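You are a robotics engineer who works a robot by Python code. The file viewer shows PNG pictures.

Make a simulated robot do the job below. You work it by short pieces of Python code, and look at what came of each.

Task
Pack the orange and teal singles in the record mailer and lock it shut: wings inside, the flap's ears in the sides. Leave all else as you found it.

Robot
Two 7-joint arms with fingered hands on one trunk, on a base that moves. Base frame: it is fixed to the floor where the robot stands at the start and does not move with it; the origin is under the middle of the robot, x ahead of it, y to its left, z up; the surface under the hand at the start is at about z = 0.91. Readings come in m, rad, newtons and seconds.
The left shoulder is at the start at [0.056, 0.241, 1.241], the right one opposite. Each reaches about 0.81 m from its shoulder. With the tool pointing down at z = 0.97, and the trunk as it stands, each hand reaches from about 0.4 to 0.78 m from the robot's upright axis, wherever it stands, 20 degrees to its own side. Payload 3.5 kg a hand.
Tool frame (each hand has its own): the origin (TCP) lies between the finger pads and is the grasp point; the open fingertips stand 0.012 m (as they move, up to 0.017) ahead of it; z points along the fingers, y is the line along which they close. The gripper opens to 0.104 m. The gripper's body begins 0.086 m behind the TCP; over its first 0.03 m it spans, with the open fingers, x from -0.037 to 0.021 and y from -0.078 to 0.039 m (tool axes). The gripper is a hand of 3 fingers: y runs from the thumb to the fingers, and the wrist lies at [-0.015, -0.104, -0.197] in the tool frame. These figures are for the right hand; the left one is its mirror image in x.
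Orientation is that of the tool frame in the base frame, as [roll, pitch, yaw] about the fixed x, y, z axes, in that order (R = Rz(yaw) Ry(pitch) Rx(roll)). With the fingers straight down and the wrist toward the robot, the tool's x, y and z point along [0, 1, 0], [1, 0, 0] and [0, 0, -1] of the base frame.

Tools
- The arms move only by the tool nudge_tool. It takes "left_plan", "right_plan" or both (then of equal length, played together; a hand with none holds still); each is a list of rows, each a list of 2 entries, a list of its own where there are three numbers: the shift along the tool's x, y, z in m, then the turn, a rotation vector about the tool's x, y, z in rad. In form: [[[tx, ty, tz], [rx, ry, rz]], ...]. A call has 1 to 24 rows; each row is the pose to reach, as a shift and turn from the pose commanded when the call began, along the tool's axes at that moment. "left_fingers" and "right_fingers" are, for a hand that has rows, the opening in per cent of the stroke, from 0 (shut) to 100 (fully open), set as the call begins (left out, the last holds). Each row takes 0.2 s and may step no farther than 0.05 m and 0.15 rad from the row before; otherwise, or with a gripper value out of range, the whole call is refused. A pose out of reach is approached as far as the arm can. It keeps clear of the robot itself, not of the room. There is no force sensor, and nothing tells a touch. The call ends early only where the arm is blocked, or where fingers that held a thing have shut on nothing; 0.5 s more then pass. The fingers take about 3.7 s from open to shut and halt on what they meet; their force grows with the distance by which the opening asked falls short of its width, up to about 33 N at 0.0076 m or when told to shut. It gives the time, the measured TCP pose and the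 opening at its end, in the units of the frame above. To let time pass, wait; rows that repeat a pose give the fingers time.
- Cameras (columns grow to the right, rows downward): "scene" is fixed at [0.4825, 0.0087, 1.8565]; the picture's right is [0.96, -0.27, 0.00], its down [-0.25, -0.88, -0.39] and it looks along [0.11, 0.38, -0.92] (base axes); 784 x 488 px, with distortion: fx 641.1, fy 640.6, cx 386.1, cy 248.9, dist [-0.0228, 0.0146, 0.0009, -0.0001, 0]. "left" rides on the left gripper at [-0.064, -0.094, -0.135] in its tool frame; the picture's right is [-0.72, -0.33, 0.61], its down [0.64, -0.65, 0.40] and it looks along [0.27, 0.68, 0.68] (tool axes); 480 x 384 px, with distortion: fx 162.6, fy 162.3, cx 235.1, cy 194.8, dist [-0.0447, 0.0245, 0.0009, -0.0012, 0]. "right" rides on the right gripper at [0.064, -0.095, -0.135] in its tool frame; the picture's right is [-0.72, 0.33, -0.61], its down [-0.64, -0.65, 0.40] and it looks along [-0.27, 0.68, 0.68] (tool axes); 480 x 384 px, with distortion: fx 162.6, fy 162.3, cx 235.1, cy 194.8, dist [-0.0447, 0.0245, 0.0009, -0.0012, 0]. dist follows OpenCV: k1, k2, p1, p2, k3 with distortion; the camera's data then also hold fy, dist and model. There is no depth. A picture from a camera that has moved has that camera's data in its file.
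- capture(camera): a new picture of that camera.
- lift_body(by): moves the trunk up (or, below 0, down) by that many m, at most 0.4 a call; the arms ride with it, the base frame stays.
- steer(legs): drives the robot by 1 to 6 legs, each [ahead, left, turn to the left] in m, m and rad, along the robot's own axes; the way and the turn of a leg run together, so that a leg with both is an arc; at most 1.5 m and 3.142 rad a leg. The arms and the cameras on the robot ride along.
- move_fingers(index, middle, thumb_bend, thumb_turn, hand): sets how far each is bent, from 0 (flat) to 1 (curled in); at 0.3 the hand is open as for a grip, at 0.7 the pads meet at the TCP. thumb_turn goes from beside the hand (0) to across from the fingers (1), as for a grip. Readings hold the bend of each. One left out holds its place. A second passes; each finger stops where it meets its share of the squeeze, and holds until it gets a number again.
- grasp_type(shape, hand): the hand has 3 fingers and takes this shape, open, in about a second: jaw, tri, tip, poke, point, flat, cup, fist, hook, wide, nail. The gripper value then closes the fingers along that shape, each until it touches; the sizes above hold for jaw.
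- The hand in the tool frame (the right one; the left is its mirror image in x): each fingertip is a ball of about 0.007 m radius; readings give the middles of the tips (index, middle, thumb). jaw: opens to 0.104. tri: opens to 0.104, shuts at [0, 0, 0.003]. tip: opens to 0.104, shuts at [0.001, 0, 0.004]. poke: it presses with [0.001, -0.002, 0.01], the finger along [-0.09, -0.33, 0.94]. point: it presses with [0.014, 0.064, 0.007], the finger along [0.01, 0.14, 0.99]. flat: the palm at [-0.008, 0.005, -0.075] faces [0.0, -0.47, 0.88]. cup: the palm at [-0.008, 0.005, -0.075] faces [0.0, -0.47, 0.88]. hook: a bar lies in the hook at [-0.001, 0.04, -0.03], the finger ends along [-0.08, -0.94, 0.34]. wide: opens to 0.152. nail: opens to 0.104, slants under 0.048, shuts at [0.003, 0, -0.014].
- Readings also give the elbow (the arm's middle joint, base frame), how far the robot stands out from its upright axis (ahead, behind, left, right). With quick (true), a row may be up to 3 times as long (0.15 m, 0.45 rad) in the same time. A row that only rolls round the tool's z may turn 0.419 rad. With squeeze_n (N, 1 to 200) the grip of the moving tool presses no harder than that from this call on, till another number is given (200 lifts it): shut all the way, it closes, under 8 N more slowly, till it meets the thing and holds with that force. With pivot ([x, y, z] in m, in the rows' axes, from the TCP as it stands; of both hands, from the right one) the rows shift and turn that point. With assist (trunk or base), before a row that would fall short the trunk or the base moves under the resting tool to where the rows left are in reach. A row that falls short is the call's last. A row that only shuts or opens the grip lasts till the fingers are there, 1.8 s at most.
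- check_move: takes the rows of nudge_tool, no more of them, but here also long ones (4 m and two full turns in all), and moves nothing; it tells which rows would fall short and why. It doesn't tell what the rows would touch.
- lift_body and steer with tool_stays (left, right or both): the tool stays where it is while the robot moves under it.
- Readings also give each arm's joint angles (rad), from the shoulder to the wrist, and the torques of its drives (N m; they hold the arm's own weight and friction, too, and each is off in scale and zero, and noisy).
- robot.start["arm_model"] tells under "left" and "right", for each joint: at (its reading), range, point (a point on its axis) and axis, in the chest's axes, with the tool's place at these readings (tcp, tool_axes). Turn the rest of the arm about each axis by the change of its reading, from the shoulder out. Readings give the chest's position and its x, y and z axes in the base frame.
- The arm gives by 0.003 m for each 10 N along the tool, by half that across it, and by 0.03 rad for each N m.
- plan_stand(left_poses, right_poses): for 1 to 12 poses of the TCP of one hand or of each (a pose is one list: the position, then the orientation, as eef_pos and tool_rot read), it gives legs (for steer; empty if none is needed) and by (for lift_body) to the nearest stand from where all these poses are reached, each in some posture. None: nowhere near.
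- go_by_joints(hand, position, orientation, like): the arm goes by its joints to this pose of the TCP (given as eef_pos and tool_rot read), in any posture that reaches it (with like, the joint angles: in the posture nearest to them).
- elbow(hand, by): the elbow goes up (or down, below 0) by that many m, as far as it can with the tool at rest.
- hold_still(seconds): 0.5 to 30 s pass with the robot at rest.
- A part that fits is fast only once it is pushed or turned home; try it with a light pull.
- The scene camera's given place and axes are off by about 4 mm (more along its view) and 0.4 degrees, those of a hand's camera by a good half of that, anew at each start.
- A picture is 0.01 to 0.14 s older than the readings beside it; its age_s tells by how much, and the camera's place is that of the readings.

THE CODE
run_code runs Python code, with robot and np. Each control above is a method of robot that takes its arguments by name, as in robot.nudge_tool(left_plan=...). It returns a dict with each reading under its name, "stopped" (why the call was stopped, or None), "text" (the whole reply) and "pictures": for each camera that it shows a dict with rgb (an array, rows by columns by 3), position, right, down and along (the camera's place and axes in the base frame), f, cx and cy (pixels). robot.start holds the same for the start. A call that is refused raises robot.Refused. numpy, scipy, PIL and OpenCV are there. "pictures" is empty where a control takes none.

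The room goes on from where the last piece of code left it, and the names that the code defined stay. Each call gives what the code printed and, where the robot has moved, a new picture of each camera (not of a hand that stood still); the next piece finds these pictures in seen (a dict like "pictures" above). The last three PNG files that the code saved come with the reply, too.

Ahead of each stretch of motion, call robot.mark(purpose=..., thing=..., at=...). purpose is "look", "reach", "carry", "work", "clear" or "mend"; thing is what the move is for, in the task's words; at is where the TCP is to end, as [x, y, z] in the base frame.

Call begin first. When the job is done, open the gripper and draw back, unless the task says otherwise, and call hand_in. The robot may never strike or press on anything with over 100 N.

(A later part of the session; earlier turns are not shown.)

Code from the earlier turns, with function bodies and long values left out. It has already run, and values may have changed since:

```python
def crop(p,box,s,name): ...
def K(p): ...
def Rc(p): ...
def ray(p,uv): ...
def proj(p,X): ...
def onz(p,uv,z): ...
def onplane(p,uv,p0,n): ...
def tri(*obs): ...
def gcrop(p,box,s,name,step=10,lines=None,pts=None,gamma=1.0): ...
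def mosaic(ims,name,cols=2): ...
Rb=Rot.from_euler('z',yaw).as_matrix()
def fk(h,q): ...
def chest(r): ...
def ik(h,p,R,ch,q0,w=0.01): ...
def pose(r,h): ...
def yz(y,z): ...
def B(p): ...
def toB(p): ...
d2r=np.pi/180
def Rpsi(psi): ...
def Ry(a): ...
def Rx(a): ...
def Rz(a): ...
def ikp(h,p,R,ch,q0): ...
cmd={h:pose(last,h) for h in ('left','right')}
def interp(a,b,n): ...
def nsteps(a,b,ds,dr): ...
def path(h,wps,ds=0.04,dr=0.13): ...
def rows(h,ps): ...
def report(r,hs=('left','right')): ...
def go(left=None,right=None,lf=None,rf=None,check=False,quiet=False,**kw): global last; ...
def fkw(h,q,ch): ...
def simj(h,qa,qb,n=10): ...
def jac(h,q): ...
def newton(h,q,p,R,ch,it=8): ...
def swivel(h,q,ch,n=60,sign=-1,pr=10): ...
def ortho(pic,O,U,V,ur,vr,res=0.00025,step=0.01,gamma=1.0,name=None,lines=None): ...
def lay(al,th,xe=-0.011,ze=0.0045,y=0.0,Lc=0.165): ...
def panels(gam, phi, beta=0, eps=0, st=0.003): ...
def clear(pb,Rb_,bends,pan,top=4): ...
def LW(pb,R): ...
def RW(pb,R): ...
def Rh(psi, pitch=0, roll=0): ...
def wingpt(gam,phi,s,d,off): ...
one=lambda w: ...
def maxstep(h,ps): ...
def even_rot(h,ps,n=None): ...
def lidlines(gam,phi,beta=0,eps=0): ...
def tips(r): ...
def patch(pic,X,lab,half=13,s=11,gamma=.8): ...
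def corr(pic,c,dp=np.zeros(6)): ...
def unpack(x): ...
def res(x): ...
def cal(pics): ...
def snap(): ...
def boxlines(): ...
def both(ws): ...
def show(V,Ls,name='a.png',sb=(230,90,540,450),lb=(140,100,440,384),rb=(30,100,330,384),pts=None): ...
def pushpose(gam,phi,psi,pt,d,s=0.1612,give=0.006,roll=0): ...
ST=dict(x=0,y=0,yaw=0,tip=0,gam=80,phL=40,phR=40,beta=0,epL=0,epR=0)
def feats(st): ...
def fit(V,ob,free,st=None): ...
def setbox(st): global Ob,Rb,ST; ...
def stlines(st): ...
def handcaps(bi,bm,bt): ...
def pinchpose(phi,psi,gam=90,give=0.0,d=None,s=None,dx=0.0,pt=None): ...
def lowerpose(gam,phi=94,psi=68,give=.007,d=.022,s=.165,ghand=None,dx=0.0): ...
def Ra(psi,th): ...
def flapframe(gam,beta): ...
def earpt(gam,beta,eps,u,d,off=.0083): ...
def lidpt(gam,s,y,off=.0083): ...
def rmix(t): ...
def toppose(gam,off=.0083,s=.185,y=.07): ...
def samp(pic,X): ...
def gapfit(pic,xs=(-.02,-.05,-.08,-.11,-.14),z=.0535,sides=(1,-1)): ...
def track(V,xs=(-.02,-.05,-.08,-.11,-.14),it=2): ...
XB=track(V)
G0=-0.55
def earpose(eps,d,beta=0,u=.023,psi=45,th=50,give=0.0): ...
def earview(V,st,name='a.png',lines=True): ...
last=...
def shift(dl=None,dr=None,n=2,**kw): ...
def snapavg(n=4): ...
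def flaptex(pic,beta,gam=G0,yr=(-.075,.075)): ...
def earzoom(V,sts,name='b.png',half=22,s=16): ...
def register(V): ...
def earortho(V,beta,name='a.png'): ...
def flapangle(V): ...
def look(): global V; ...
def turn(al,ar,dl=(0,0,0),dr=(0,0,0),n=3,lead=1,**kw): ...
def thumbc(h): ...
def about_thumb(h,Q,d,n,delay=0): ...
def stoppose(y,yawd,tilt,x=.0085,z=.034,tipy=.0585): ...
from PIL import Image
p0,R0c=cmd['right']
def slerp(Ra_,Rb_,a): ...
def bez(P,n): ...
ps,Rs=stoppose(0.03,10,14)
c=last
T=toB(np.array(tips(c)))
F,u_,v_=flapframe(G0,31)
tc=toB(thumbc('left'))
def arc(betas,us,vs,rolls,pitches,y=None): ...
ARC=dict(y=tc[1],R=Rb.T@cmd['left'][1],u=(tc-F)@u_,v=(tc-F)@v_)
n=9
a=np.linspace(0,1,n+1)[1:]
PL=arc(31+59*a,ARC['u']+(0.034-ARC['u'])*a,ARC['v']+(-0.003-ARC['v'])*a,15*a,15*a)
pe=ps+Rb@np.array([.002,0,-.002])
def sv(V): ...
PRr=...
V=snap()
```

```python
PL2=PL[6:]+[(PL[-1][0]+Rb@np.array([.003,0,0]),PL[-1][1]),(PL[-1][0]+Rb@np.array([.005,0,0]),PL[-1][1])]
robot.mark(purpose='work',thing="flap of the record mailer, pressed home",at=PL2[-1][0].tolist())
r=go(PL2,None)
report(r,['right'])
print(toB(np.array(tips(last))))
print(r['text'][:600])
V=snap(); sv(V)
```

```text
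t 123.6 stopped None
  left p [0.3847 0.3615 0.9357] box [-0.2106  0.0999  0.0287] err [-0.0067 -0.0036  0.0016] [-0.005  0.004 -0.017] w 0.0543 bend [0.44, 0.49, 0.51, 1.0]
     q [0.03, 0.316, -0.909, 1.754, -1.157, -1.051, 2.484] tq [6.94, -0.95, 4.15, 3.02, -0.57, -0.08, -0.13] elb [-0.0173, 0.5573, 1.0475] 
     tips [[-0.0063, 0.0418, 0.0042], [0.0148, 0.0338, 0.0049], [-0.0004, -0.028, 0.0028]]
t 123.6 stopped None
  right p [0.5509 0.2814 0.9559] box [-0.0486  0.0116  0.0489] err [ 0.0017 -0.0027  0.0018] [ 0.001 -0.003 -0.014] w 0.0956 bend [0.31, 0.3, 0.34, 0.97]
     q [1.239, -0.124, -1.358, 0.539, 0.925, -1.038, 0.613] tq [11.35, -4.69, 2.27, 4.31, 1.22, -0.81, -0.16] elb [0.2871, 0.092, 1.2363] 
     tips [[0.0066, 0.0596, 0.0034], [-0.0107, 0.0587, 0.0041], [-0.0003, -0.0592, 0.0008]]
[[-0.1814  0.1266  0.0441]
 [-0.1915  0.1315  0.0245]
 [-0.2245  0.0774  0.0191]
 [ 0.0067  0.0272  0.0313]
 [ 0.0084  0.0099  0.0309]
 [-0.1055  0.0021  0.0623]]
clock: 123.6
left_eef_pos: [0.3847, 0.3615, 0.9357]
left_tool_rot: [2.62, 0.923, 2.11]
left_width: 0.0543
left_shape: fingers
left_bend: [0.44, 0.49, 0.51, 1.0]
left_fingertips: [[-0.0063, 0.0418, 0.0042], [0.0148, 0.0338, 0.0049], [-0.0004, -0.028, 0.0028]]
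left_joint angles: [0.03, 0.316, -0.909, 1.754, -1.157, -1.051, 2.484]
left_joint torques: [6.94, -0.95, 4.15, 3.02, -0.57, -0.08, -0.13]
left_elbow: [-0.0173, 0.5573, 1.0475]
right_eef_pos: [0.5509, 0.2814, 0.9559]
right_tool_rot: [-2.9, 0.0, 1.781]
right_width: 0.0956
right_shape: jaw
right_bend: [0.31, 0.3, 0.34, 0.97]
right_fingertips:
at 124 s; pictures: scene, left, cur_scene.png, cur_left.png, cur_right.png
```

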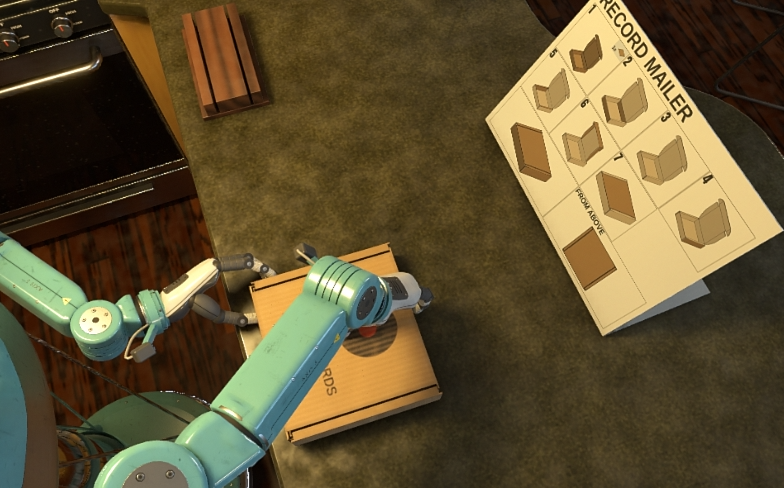

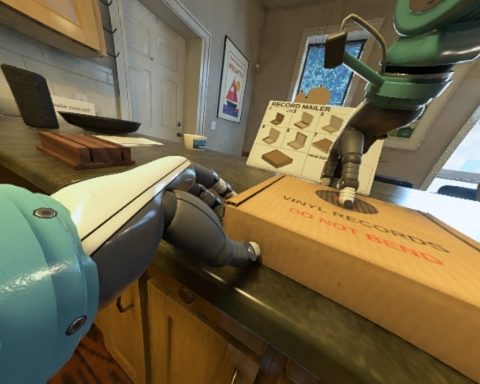

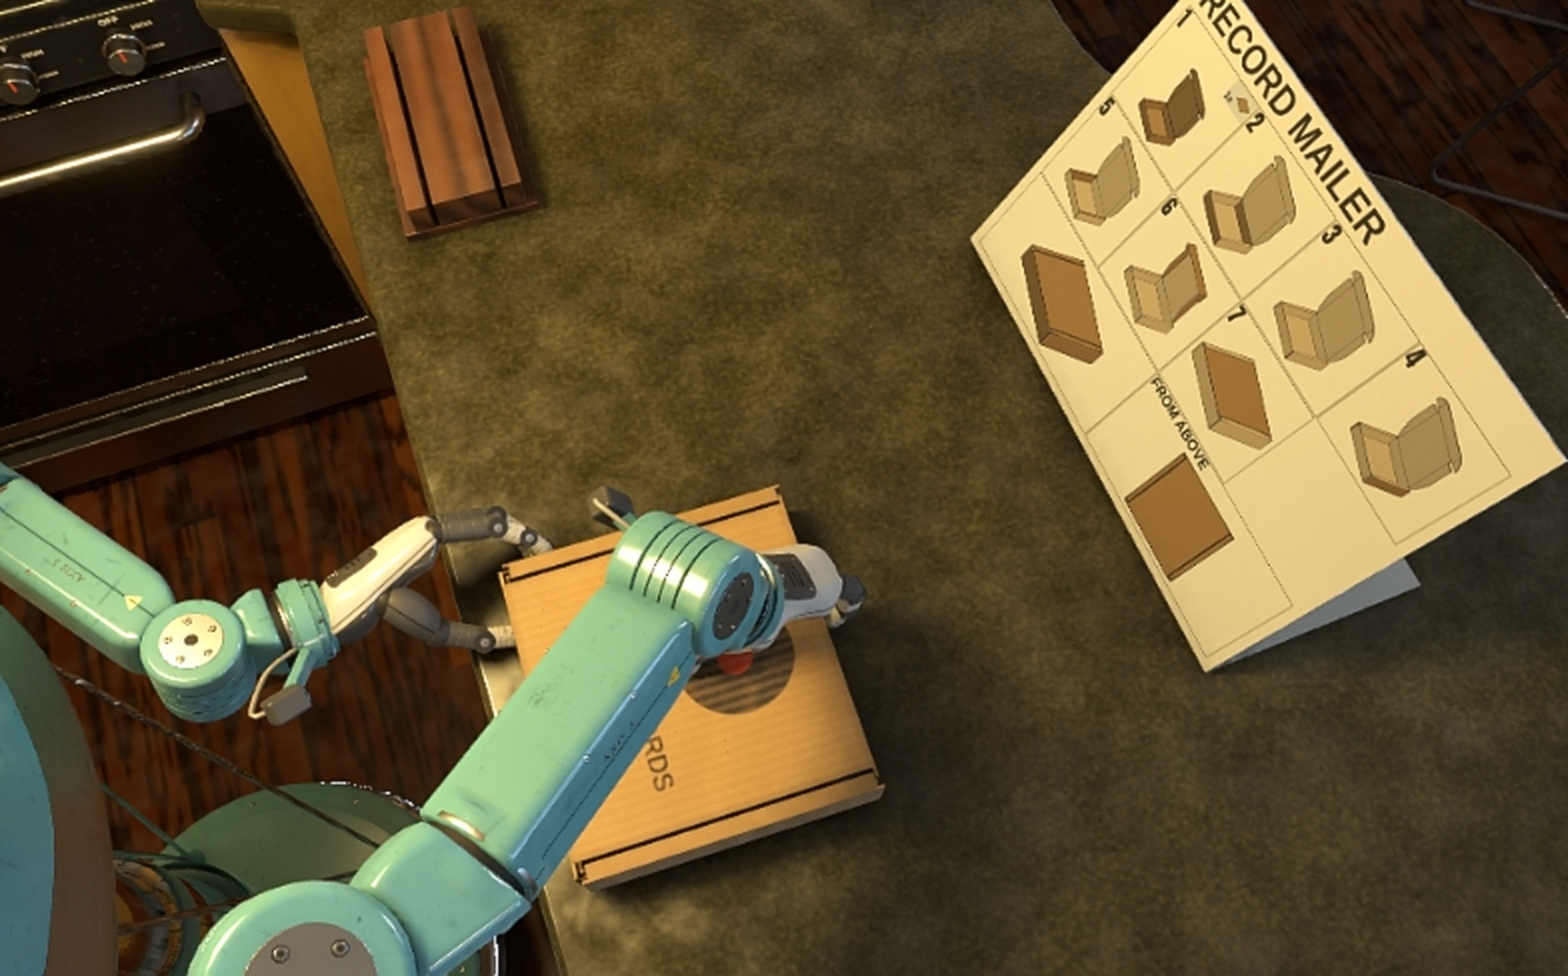

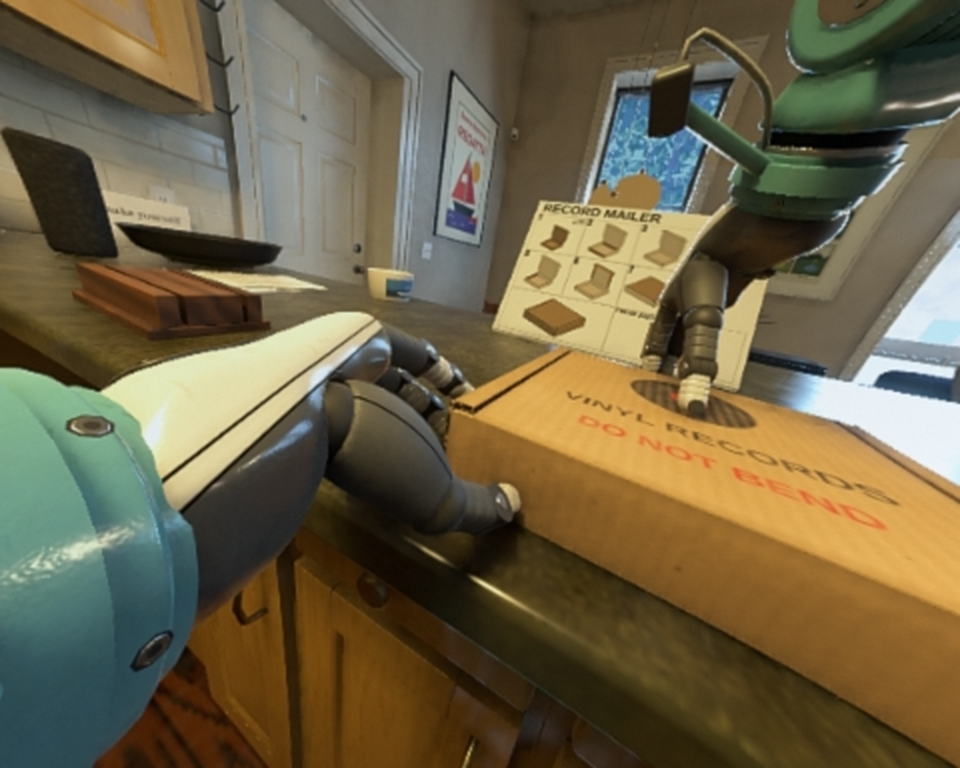

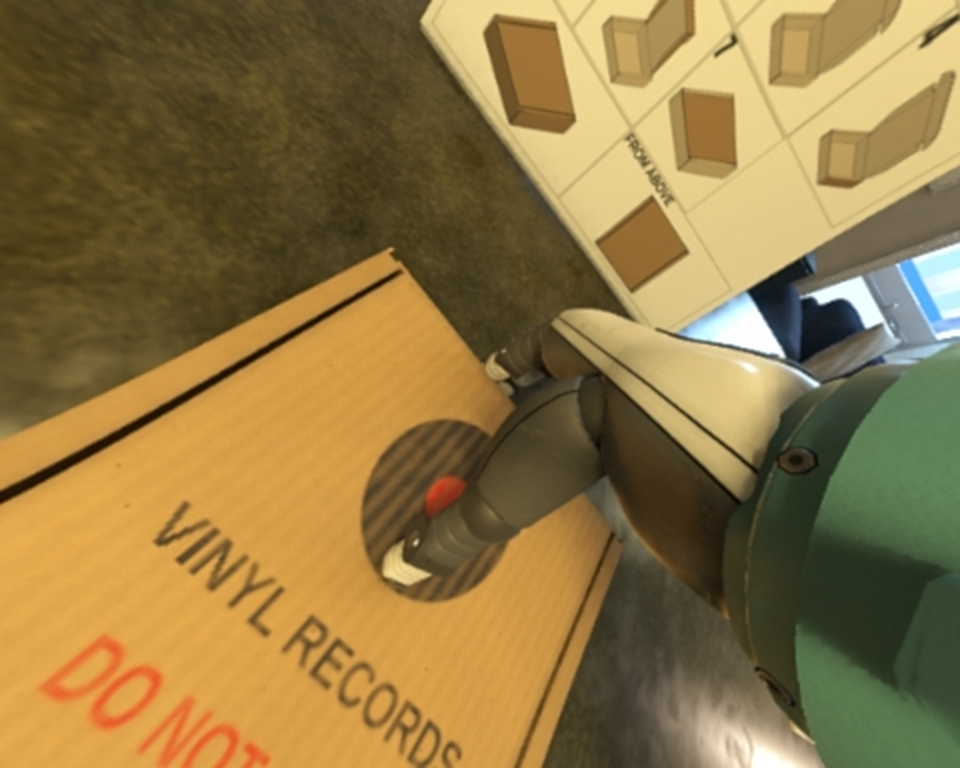

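```python
Vp=snapavg(4)
def edgeprof(V,cam='left',ys=np.linspace(-.03,.05,41)):
    bs=np.arange(60,110,1.0); o=[]
    for b in bs:
        F,u_,v_=flapframe(G0,b)
        X=np.array([F+.047*u_-.0014*v_+[0,y,0] for y in ys])
        o.append(samp(V[cam],B(X[None]))[...,0].mean())
    return bs,np.array(o)
bs,o=edgeprof(Vp); print(np.c_[bs,o.round(0)].T)
```

```text
[[ 60.  61.  62.  63.  64.  65.  66.  67.  68.  69.  70.  71.  72.  73.  74.  75.  76.  77.  78.  79.  80.  81.  82.  83.  84.  85.  86.  87.  88.  89.  90.
   91.  92.  93.  94.  95.  96.  97.  98.  99. 100. 101. 102. 103. 104. 105. 106. 107. 108. 109.]
 [ 74.  74.  74.  73.  73.  72.  72.  72.  72.  71.  71.  70.  69.  69.  68.  68.  68.  67.  67.  66.  65.  64.  62.  60.  58.  55.  52.  47.  46.  58.  83.
  104. 114. 116. 118. 120. 121. 123. 124. 126. 127. 129. 130. 131. 131. 132. 133. 133. 134. 134.]]
at 124 s; pictures: none, as the robot has not moved
```

```python
pl,Rl=cmd['left']; pr,Rr=cmd['right']
L=[(pl+Rb@np.array(d),Rl) for d in ([-.005,-.001,0],[-.011,-.001,0],[-.018,0,.001],[-.026,.002,.002])]
Rr_=[(pr+Rb@np.array(d),Rr) for d in ([.002,0,0],[.004,0,0],[.004,0,0],[.004,0,0])]
robot.mark(purpose='clear',thing="flap of the record mailer",at=L[-1][0].tolist())
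r=go(L,Rr_)
print(toB(np.array(tips(last))))
V=snapavg(3); sv(V)
bs,o=edgeprof(V); print(np.c_[bs,o.round(0)].T)
```

```text
t 125.6 stopped None
  left p [0.3632 0.3651 0.9371] box [-0.2319  0.1045  0.0301] err [-0.0022 -0.0007  0.001 ] [-0.001  0.    -0.004] w 0.0515 bend [0.43, 0.49, 0.52, 1.0]
     q [-0.012, 0.34, -0.934, 1.799, -1.196, -1.096, 2.499] tq [3.77, -1.33, 1.98, 4.75, -0.89, 0.01, 0.0] elb [-0.032, 0.5609, 1.049] 
     tips [[-0.0063, 0.0413, 0.0048], [0.0148, 0.0338, 0.0049], [-0.0001, -0.024, 0.0024]]
  right p [0.5522 0.2855 0.9543] box [-0.0471  0.0156  0.0473] err [-0.001   0.0012  0.0002] [ 0.     0.004 -0.001] w 0.0947 bend [0.35, 0.3, 0.35, 0.97]
     q [1.243, -0.155, -1.347, 0.476, 0.939, -1.023, 0.571] tq [14.74, -1.64, 2.18, 2.51, -0.05, 0.09, 0.0] elb [0.2837, 0.0995, 1.2392] 
     tips [[0.0061, 0.0511, 0.0056], [-0.0107, 0.0587, 0.0041], [0.0, -0.0594, 0.0005]]
[[-0.2029  0.131   0.0453]
 [-0.2132  0.1365  0.0261]
 [-0.2436  0.0852  0.0216]
 [-0.0007  0.0299  0.0293]
 [ 0.0098  0.0147  0.0289]
 [-0.1039  0.0056  0.0614]]
[[ 60.  61.  62.  63.  64.  65.  66.  67.  68.  69.  70.  71.  72.  73.  74.  75.  76.  77.  78.  79.  80.  81.  82.  83.  84.  85.  86.  87.  88.  89.  90.
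   91.  92.  93.  94.  95.  96.  97.  98.  99. 100. 101. 102. 103. 104. 105. 106. 107. 108. 109.]
 [ 61.  60.  59.  58.  57.  56.  55.  54.  52.  50.  48.  46.  45.  49.  59.  76.  94. 108. 116. 118. 120. 121. 123. 124. 126. 127. 128. 130. 131. 131. 132.
  133. 134. 134. 135. 135. 136. 137. 137. 137. 138. 138. 138. 138. 138. 139. 139. 140. 140. 141.]]
at 128 s; pictures: scene, right, left, cur_scene.png, cur_left.png, cur_right.png
```

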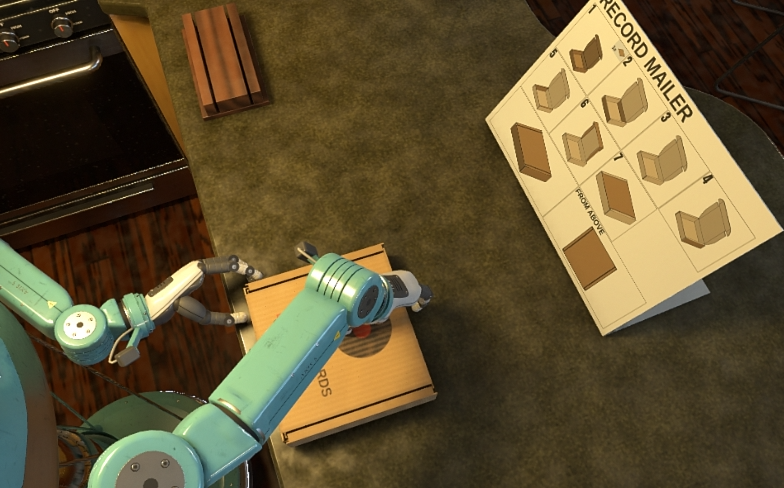

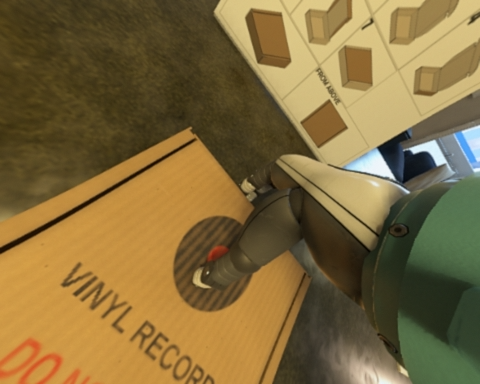

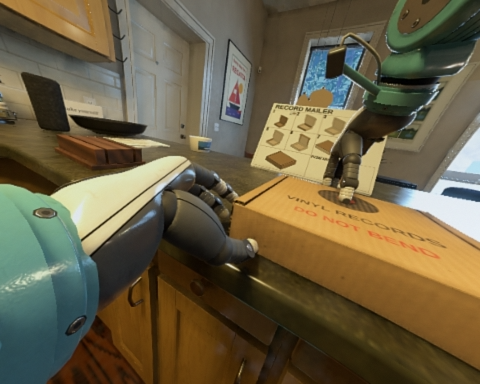

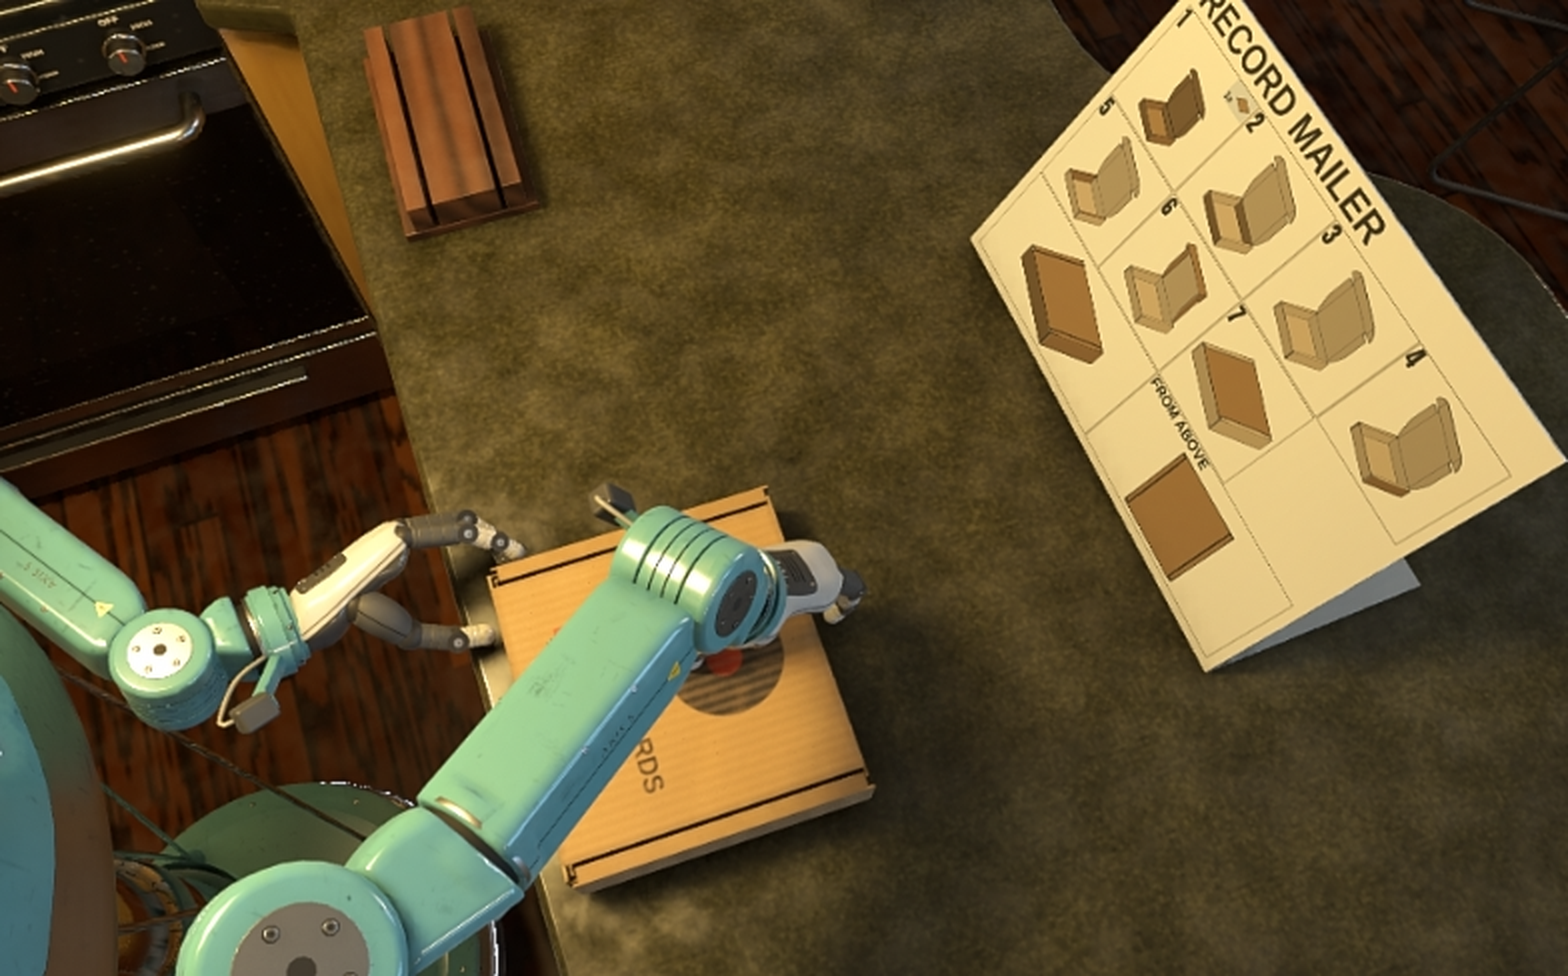

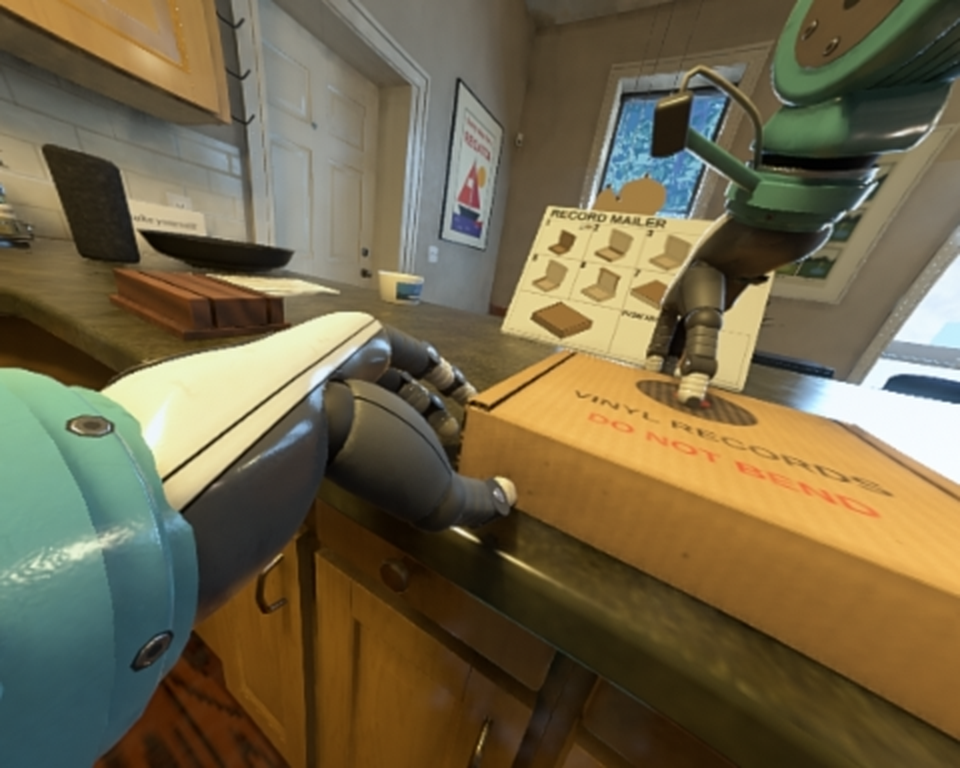

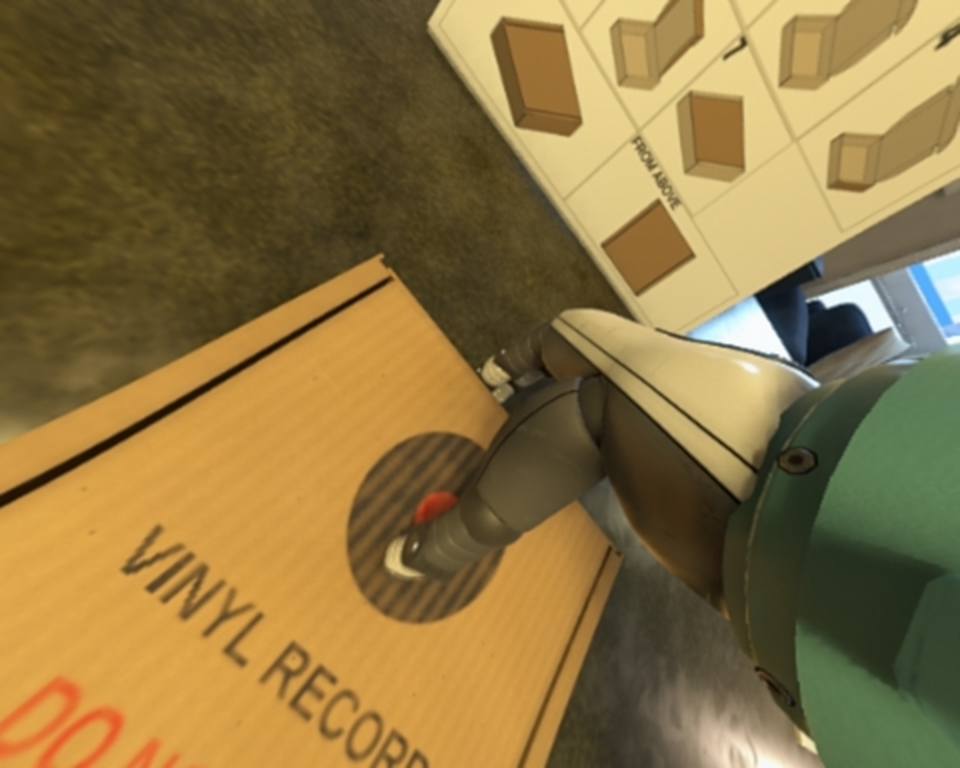

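```python
def track2(V,xs=(-.015,-.03,-.045,-.165,-.18,-.195),ys=np.r_[np.linspace(-.09,-.02,21),np.linspace(.08,.095,8)],it=3):
    for _ in range(it):
        xx=np.arange(-.02,.02,.0001); X=np.array([[[x,y,.0545] for x in xx] for y in ys])
        a=samp(V['scene'],B(X))[...,0].mean(0); xb=xx[np.argmin(abs(a-(a[:30].mean()+a[-30:].mean())/2))]
        g=gapfit(V['scene'],xs); n=len(xs); c=(g[:n,2]-g[n:,2])/2; k,b=np.polyfit(g[:n,1],c,1)
        st=dict(ST); d=Rz(st['yaw'])@np.array([xb-XB,b,0])*1000
        st['x']+=d[0]; st['y']+=d[1]; st['yaw']+=k/d2r; setbox(st)
    print('box',round(ST['x'],2),round(ST['y'],2),round(ST['yaw'],2),'xb',round(xb,4),'halfgap',g[:,2].round(4))
def edgeang(V,**k):
    bs,o=edgeprof(V,**k); d=np.gradient(o); i=np.argmax(d); w=d[i-2:i+3]; return (w*bs[i-2:i+3]).sum()/w.sum()
track2(Vp); print('pressed',edgeang(Vp))
Vr=snapavg(4)
track2(Vr); print('released',edgeang(Vr),edgeang(V))
print(toB(np.array(tips(last))))
ims=[gcrop(W['left'],(200,180,320,290),8,None,step=20) for W in (Vp,Vr)]
mosaic(ims,'m1.png')
ims=[gcrop(W['scene'],(235,265,285,345),10,None,step=20) for W in (Vp,Vr)]+[gcrop(W['scene'],(265,380,315,460),10,None,step=20) for W in (Vp,Vr)]
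mosaic(ims,'m2.png')
```

```text
box -11.37 -16.08 -2.51 xb -0.0001 halfgap [0.1068 0.1068 0.1068 0.1068 0.1068 0.1068 0.1069 0.1068 0.1068 0.1068 0.1068 0.1068]
pressed 91.94385469258303
box -19.07 -13.63 -1.94 xb -0.0001 halfgap [0.1068 0.1068 0.1068 0.1068 0.1068 0.1068 0.1068 0.1068 0.1068 0.1068 0.1068 0.1068]
released 89.5149553973742 89.78383791117852
[[-0.1944  0.131   0.0453]
 [-0.2047  0.1364  0.0261]
 [-0.2347  0.085   0.0216]
 [ 0.0086  0.0315  0.0293]
 [ 0.0192  0.0164  0.0289]
 [-0.0944  0.0064  0.0614]]
at 132 s; pictures: m1.png, m2.png
```

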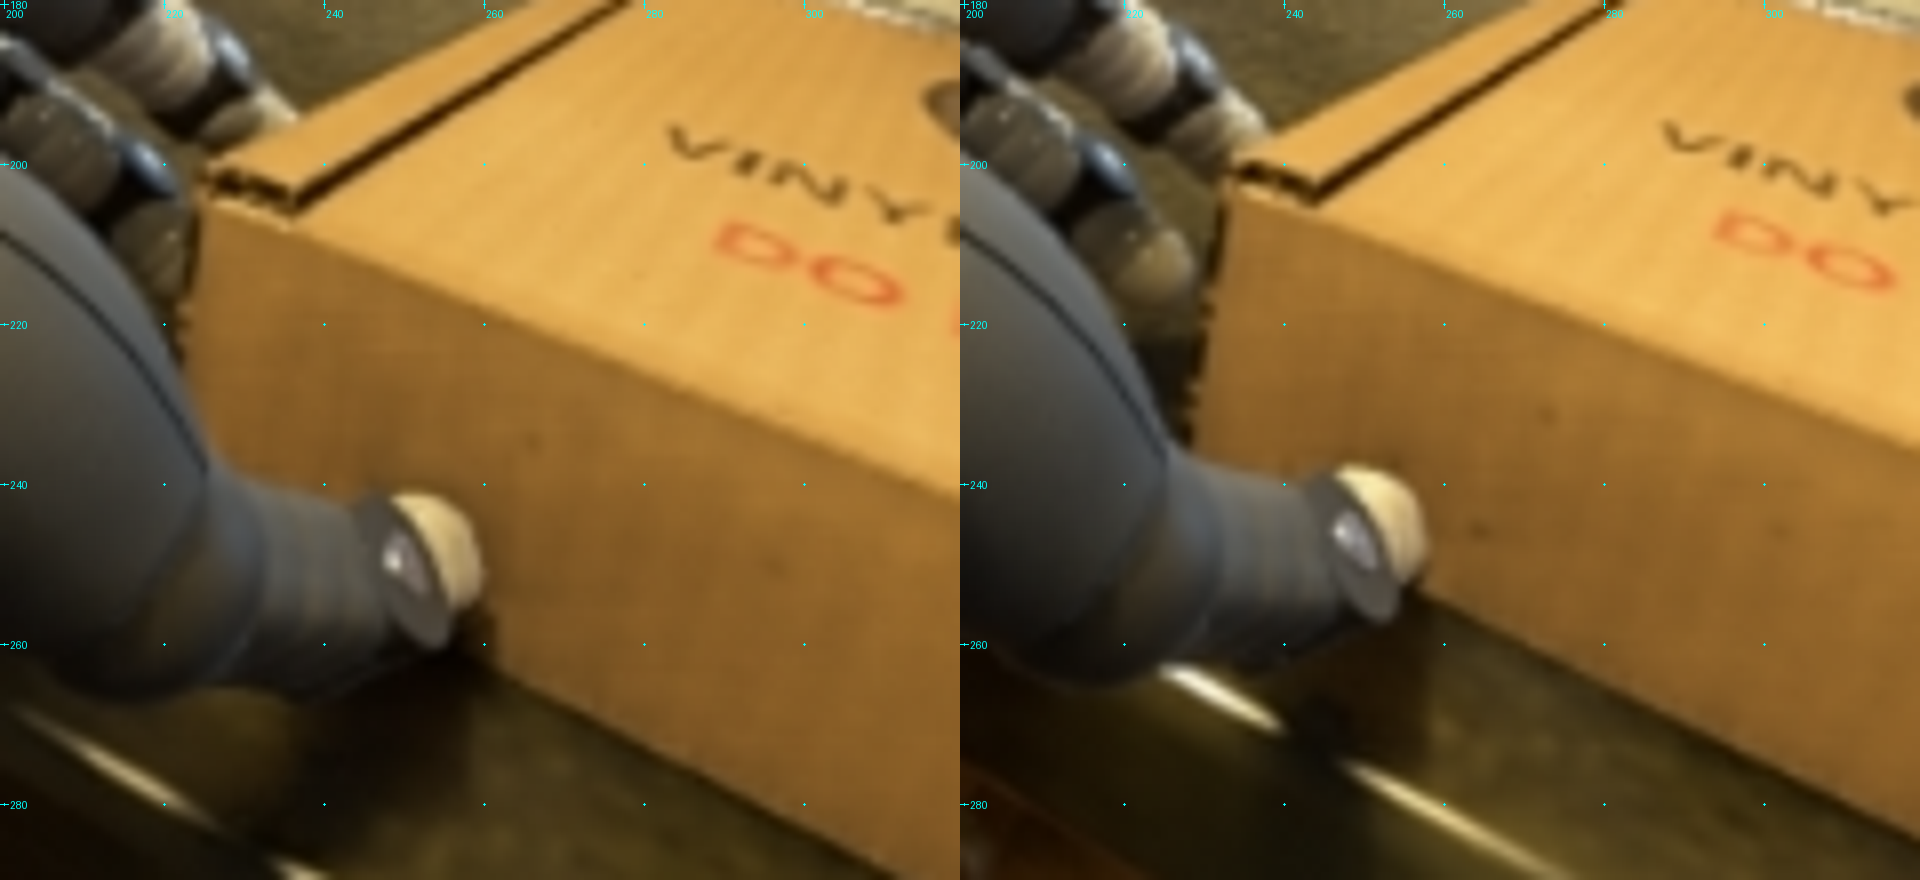

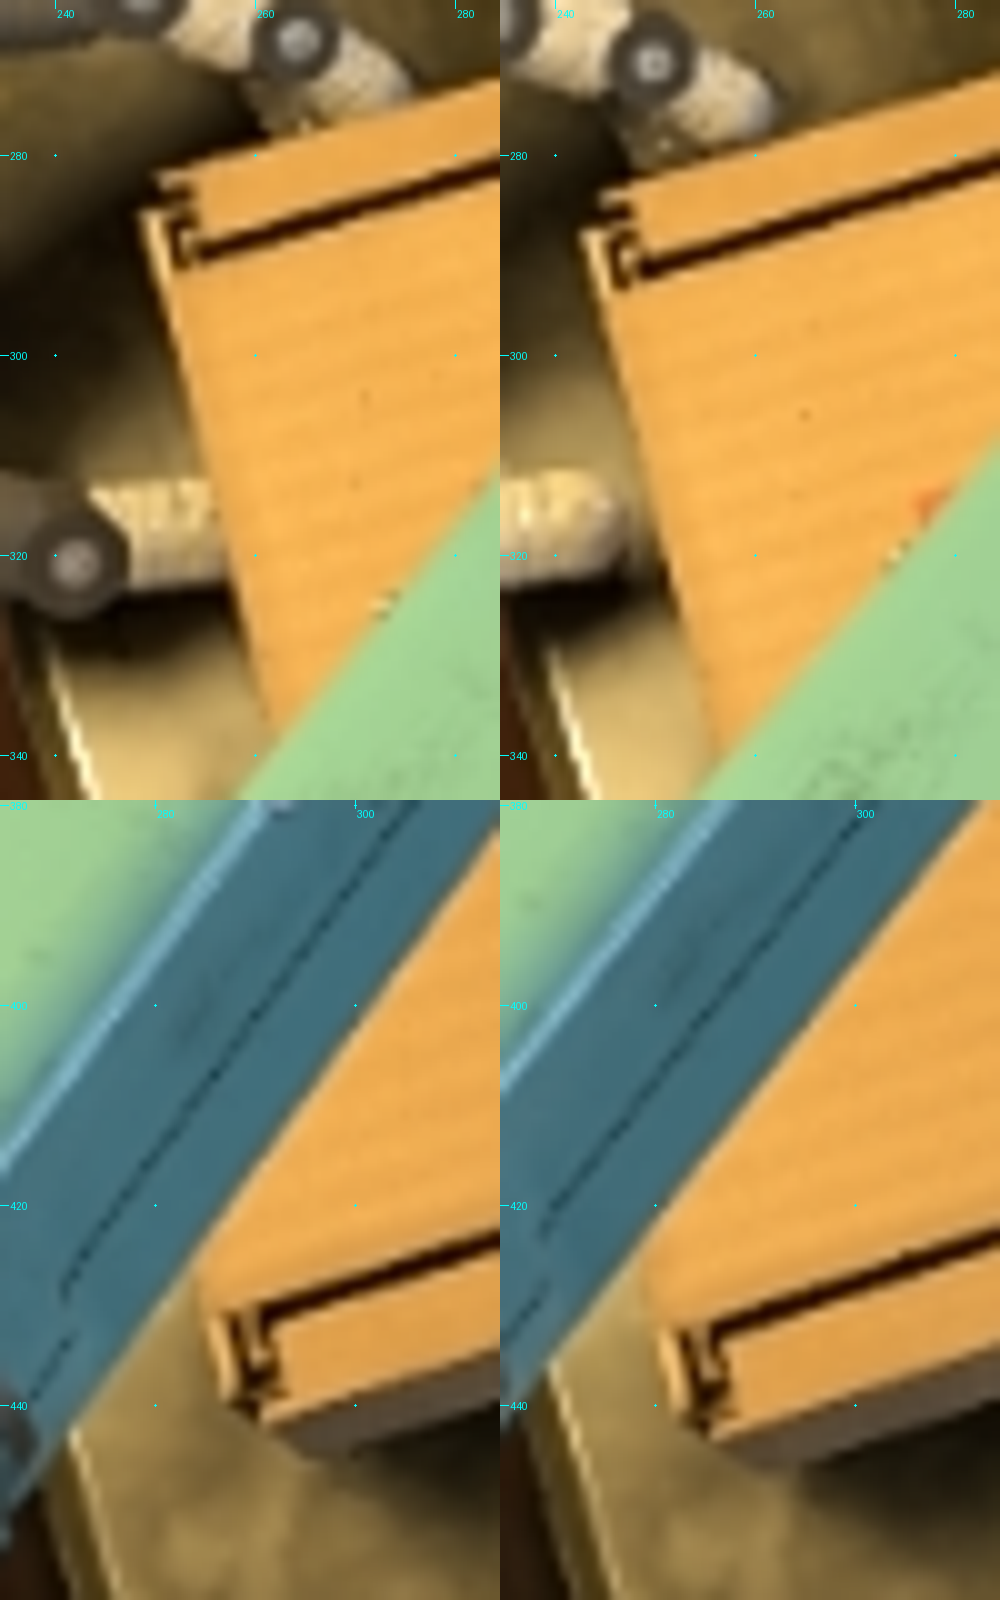

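```python
pl,Rl=cmd['left']; pr,Rr=cmd['right']
n=12
endR=B(np.array([-.25,-.17,.13])); endL=B(np.array([-.275,.16,.10]))
RendR=slerp(Rr,R0c,.8)
first=[(pr+Rb@np.array([.004,0,.010]),Rr),(pr+Rb@np.array([.007,0,.032]),Rr)]
s=first[-1][0]
P=bez([s,s+Rb@np.array([0,0,.075]),endR+Rb@np.array([.08,.06,.02]),endR],n-2)
PRb=first+[(P[i],slerp(Rr,RendR,(i+1)/(n-2))) for i in range(n-2)]
RendL=Rb@ARC['R']
tt=np.linspace(0,1,n+1)[1:]; e=1-(1-tt)**2
PLb=[(pl+(endL-pl)*a_,slerp(Rl,RendL,t_)) for a_,t_ in zip(e,tt)]
for (p,R),(p2,R2) in zip(PRb,PLb):
    t=[toB(p+R@np.array(v)) for v in ([.006,.055,.003],[-.011,.059,.004],[0,-.06,.002])]
    t2=[toB(p2+R2@np.array(v)) for v in ([-.006,.041,.003],[.015,.034,.004],[0,-.045,.002])]
    print(np.round(t,3).tolist(),'|',np.round(t2,3).tolist())
print(maxstep('right',PRb),maxstep('left',PLb))
c=go(PLb,PRb,check=True)
```

```text
[[0.018, 0.031, 0.041], [0.025, 0.015, 0.039], [-0.09, 0.005, 0.07]] | [[-0.202, 0.141, 0.055], [-0.212, 0.146, 0.036], [-0.254, 0.078, 0.027]]
[[0.021, 0.031, 0.063], [0.028, 0.015, 0.061], [-0.087, 0.005, 0.092]] | [[-0.21, 0.15, 0.064], [-0.22, 0.154, 0.045], [-0.262, 0.086, 0.039]]
[[0.019, 0.024, 0.086], [0.024, 0.007, 0.083], [-0.093, 0.006, 0.109]] | [[-0.216, 0.157, 0.072], [-0.227, 0.161, 0.053], [-0.269, 0.093, 0.049]]
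[[0.009, 0.01, 0.105], [0.013, -0.007, 0.101], [-0.105, 0.001, 0.122]] | [[-0.222, 0.164, 0.079], [-0.233, 0.168, 0.061], [-0.276, 0.099, 0.059]]
[[-0.007, -0.009, 0.12], [-0.005, -0.026, 0.115], [-0.122, -0.01, 0.131]] | [[-0.228, 0.17, 0.086], [-0.239, 0.173, 0.067], [-0.282, 0.105, 0.068]]
[[-0.029, -0.033, 0.131], [-0.028, -0.05, 0.125], [-0.144, -0.024, 0.137]] | [[-0.232, 0.175, 0.091], [-0.244, 0.178, 0.072], [-0.287, 0.11, 0.075]]
[[-0.055, -0.06, 0.138], [-0.054, -0.076, 0.131], [-0.168, -0.041, 0.14]] | [[-0.236, 0.179, 0.095], [-0.248, 0.182, 0.077], [-0.292, 0.114, 0.082]]
[[-0.083, -0.089, 0.142], [-0.084, -0.104, 0.134], [-0.195, -0.06, 0.141]] | [[-0.239, 0.182, 0.098], [-0.252, 0.185, 0.08], [-0.295, 0.118, 0.088]]
[[-0.114, -0.118, 0.143], [-0.116, -0.133, 0.134], [-0.222, -0.079, 0.14]] | [[-0.242, 0.185, 0.1], [-0.255, 0.187, 0.082], [-0.298, 0.12, 0.093]]
[[-0.145, -0.147, 0.142], [-0.147, -0.161, 0.131], [-0.249, -0.099, 0.137]] | [[-0.243, 0.187, 0.101], [-0.257, 0.189, 0.084], [-0.3, 0.122, 0.097]]
[[-0.175, -0.175, 0.138], [-0.178, -0.187, 0.127], [-0.274, -0.116, 0.133]] | [[-0.244, 0.188, 0.102], [-0.258, 0.189, 0.084], [-0.301, 0.123, 0.099]]
[[-0.203, -0.199, 0.133], [-0.207, -0.211, 0.12], [-0.296, -0.132, 0.128]] | [[-0.245, 0.188, 0.101], [-0.259, 0.189, 0.084], [-0.302, 0.124, 0.101]]
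(np.float64(0.03827775953370723), 0.12230385102597437) (np.float64(0.016737654315099135), 0.030873844783130978)
every row is in reach
left fingertips at the last pose, as now bent (base frame): [[0.34, 0.447, 1.007], [0.324, 0.446, 0.991], [0.296, 0.397, 1.007]]
right fingertips at the last pose, as now bent (base frame): [[0.392, 0.067, 1.039], [0.392, 0.051, 1.027], [0.303, 0.124, 1.036]]
at 134 s; pictures: scene
```

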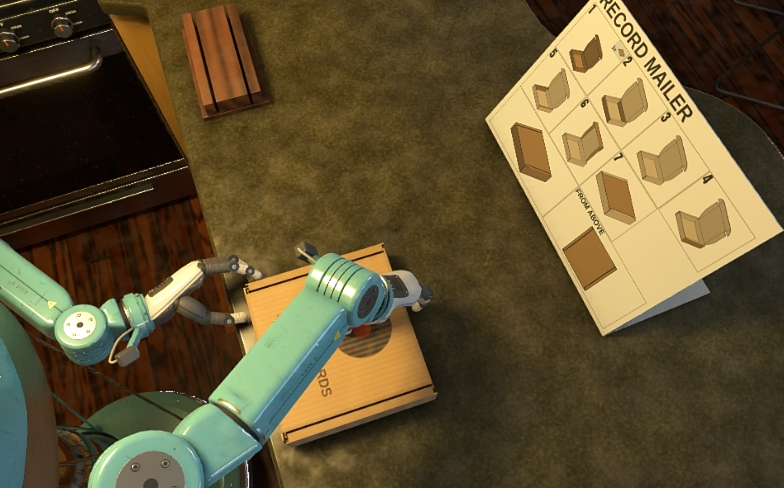

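```python
robot.mark(purpose='clear',thing="record mailer",at=endR.tolist())
r=go(PLb,PRb,lf=100,rf=100)
print(toB(np.array(tips(last))))
V=snapavg(4); sv(V)
track2(V)
print('left cam',edgeang(V),'right cam',edgeang(V,cam='right',ys=np.linspace(-.06,.02,41)))
```

```text
t 137.8 stopped None
  left p [0.3101 0.4176 1.0084] box [-0.2739  0.159   0.1014] err [ 0.0011 -0.0009  0.0014] [0.005 0.001 0.006] w 0.0965 bend [0.32, 0.3, 0.34, 0.98]
     q [-0.141, 0.658, -0.756, 2.395, -0.576, -1.21, 2.286] tq [2.3, 2.09, 2.52, 4.63, -0.87, 0.32, -0.01] elb [-0.0634, 0.6511, 1.0888] 
     tips [[-0.0056, 0.0561, 0.0039], [0.0108, 0.0593, 0.0036], [-0.0007, -0.0589, 0.001]]
  right p [0.346  0.0885 1.0365] box [-0.252  -0.1713  0.1295] err [-0.0019 -0.0014 -0.0005] [-0.     0.001  0.   ] w 0.0989 bend [0.31, 0.3, 0.3, 0.98]
     q [0.613, 1.098, -1.372, 2.501, -0.23, -1.349, 2.51] tq [5.98, 4.6, 3.57, 3.53, -0.69, 0.05, 0.0] elb [0.1284, -0.2417, 1.2053] 
     tips [[0.0057, 0.0582, 0.0024], [-0.0107, 0.0587, 0.0041], [-0.0002, -0.0593, 0.0017]]
[[-0.234   0.1991  0.1008]
 [-0.2403  0.2072  0.0876]
 [-0.3095  0.1121  0.1043]
 [-0.2027 -0.2027  0.1326]
 [-0.2087 -0.2114  0.1199]
 [-0.2979 -0.1338  0.1273]]
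box -18.97 -13.6 -1.93 xb -0.0001 halfgap [0.1068 0.1068 0.1068 0.1068 0.1068 0.1068 0.1068 0.1068 0.1068 0.1068 0.1068 0.1068]
left cam 89.87435518790228 right cam 90.2896540055381
at 141 s; pictures: scene, right, left, cur_scene.png, cur_left.png, cur_right.png
```

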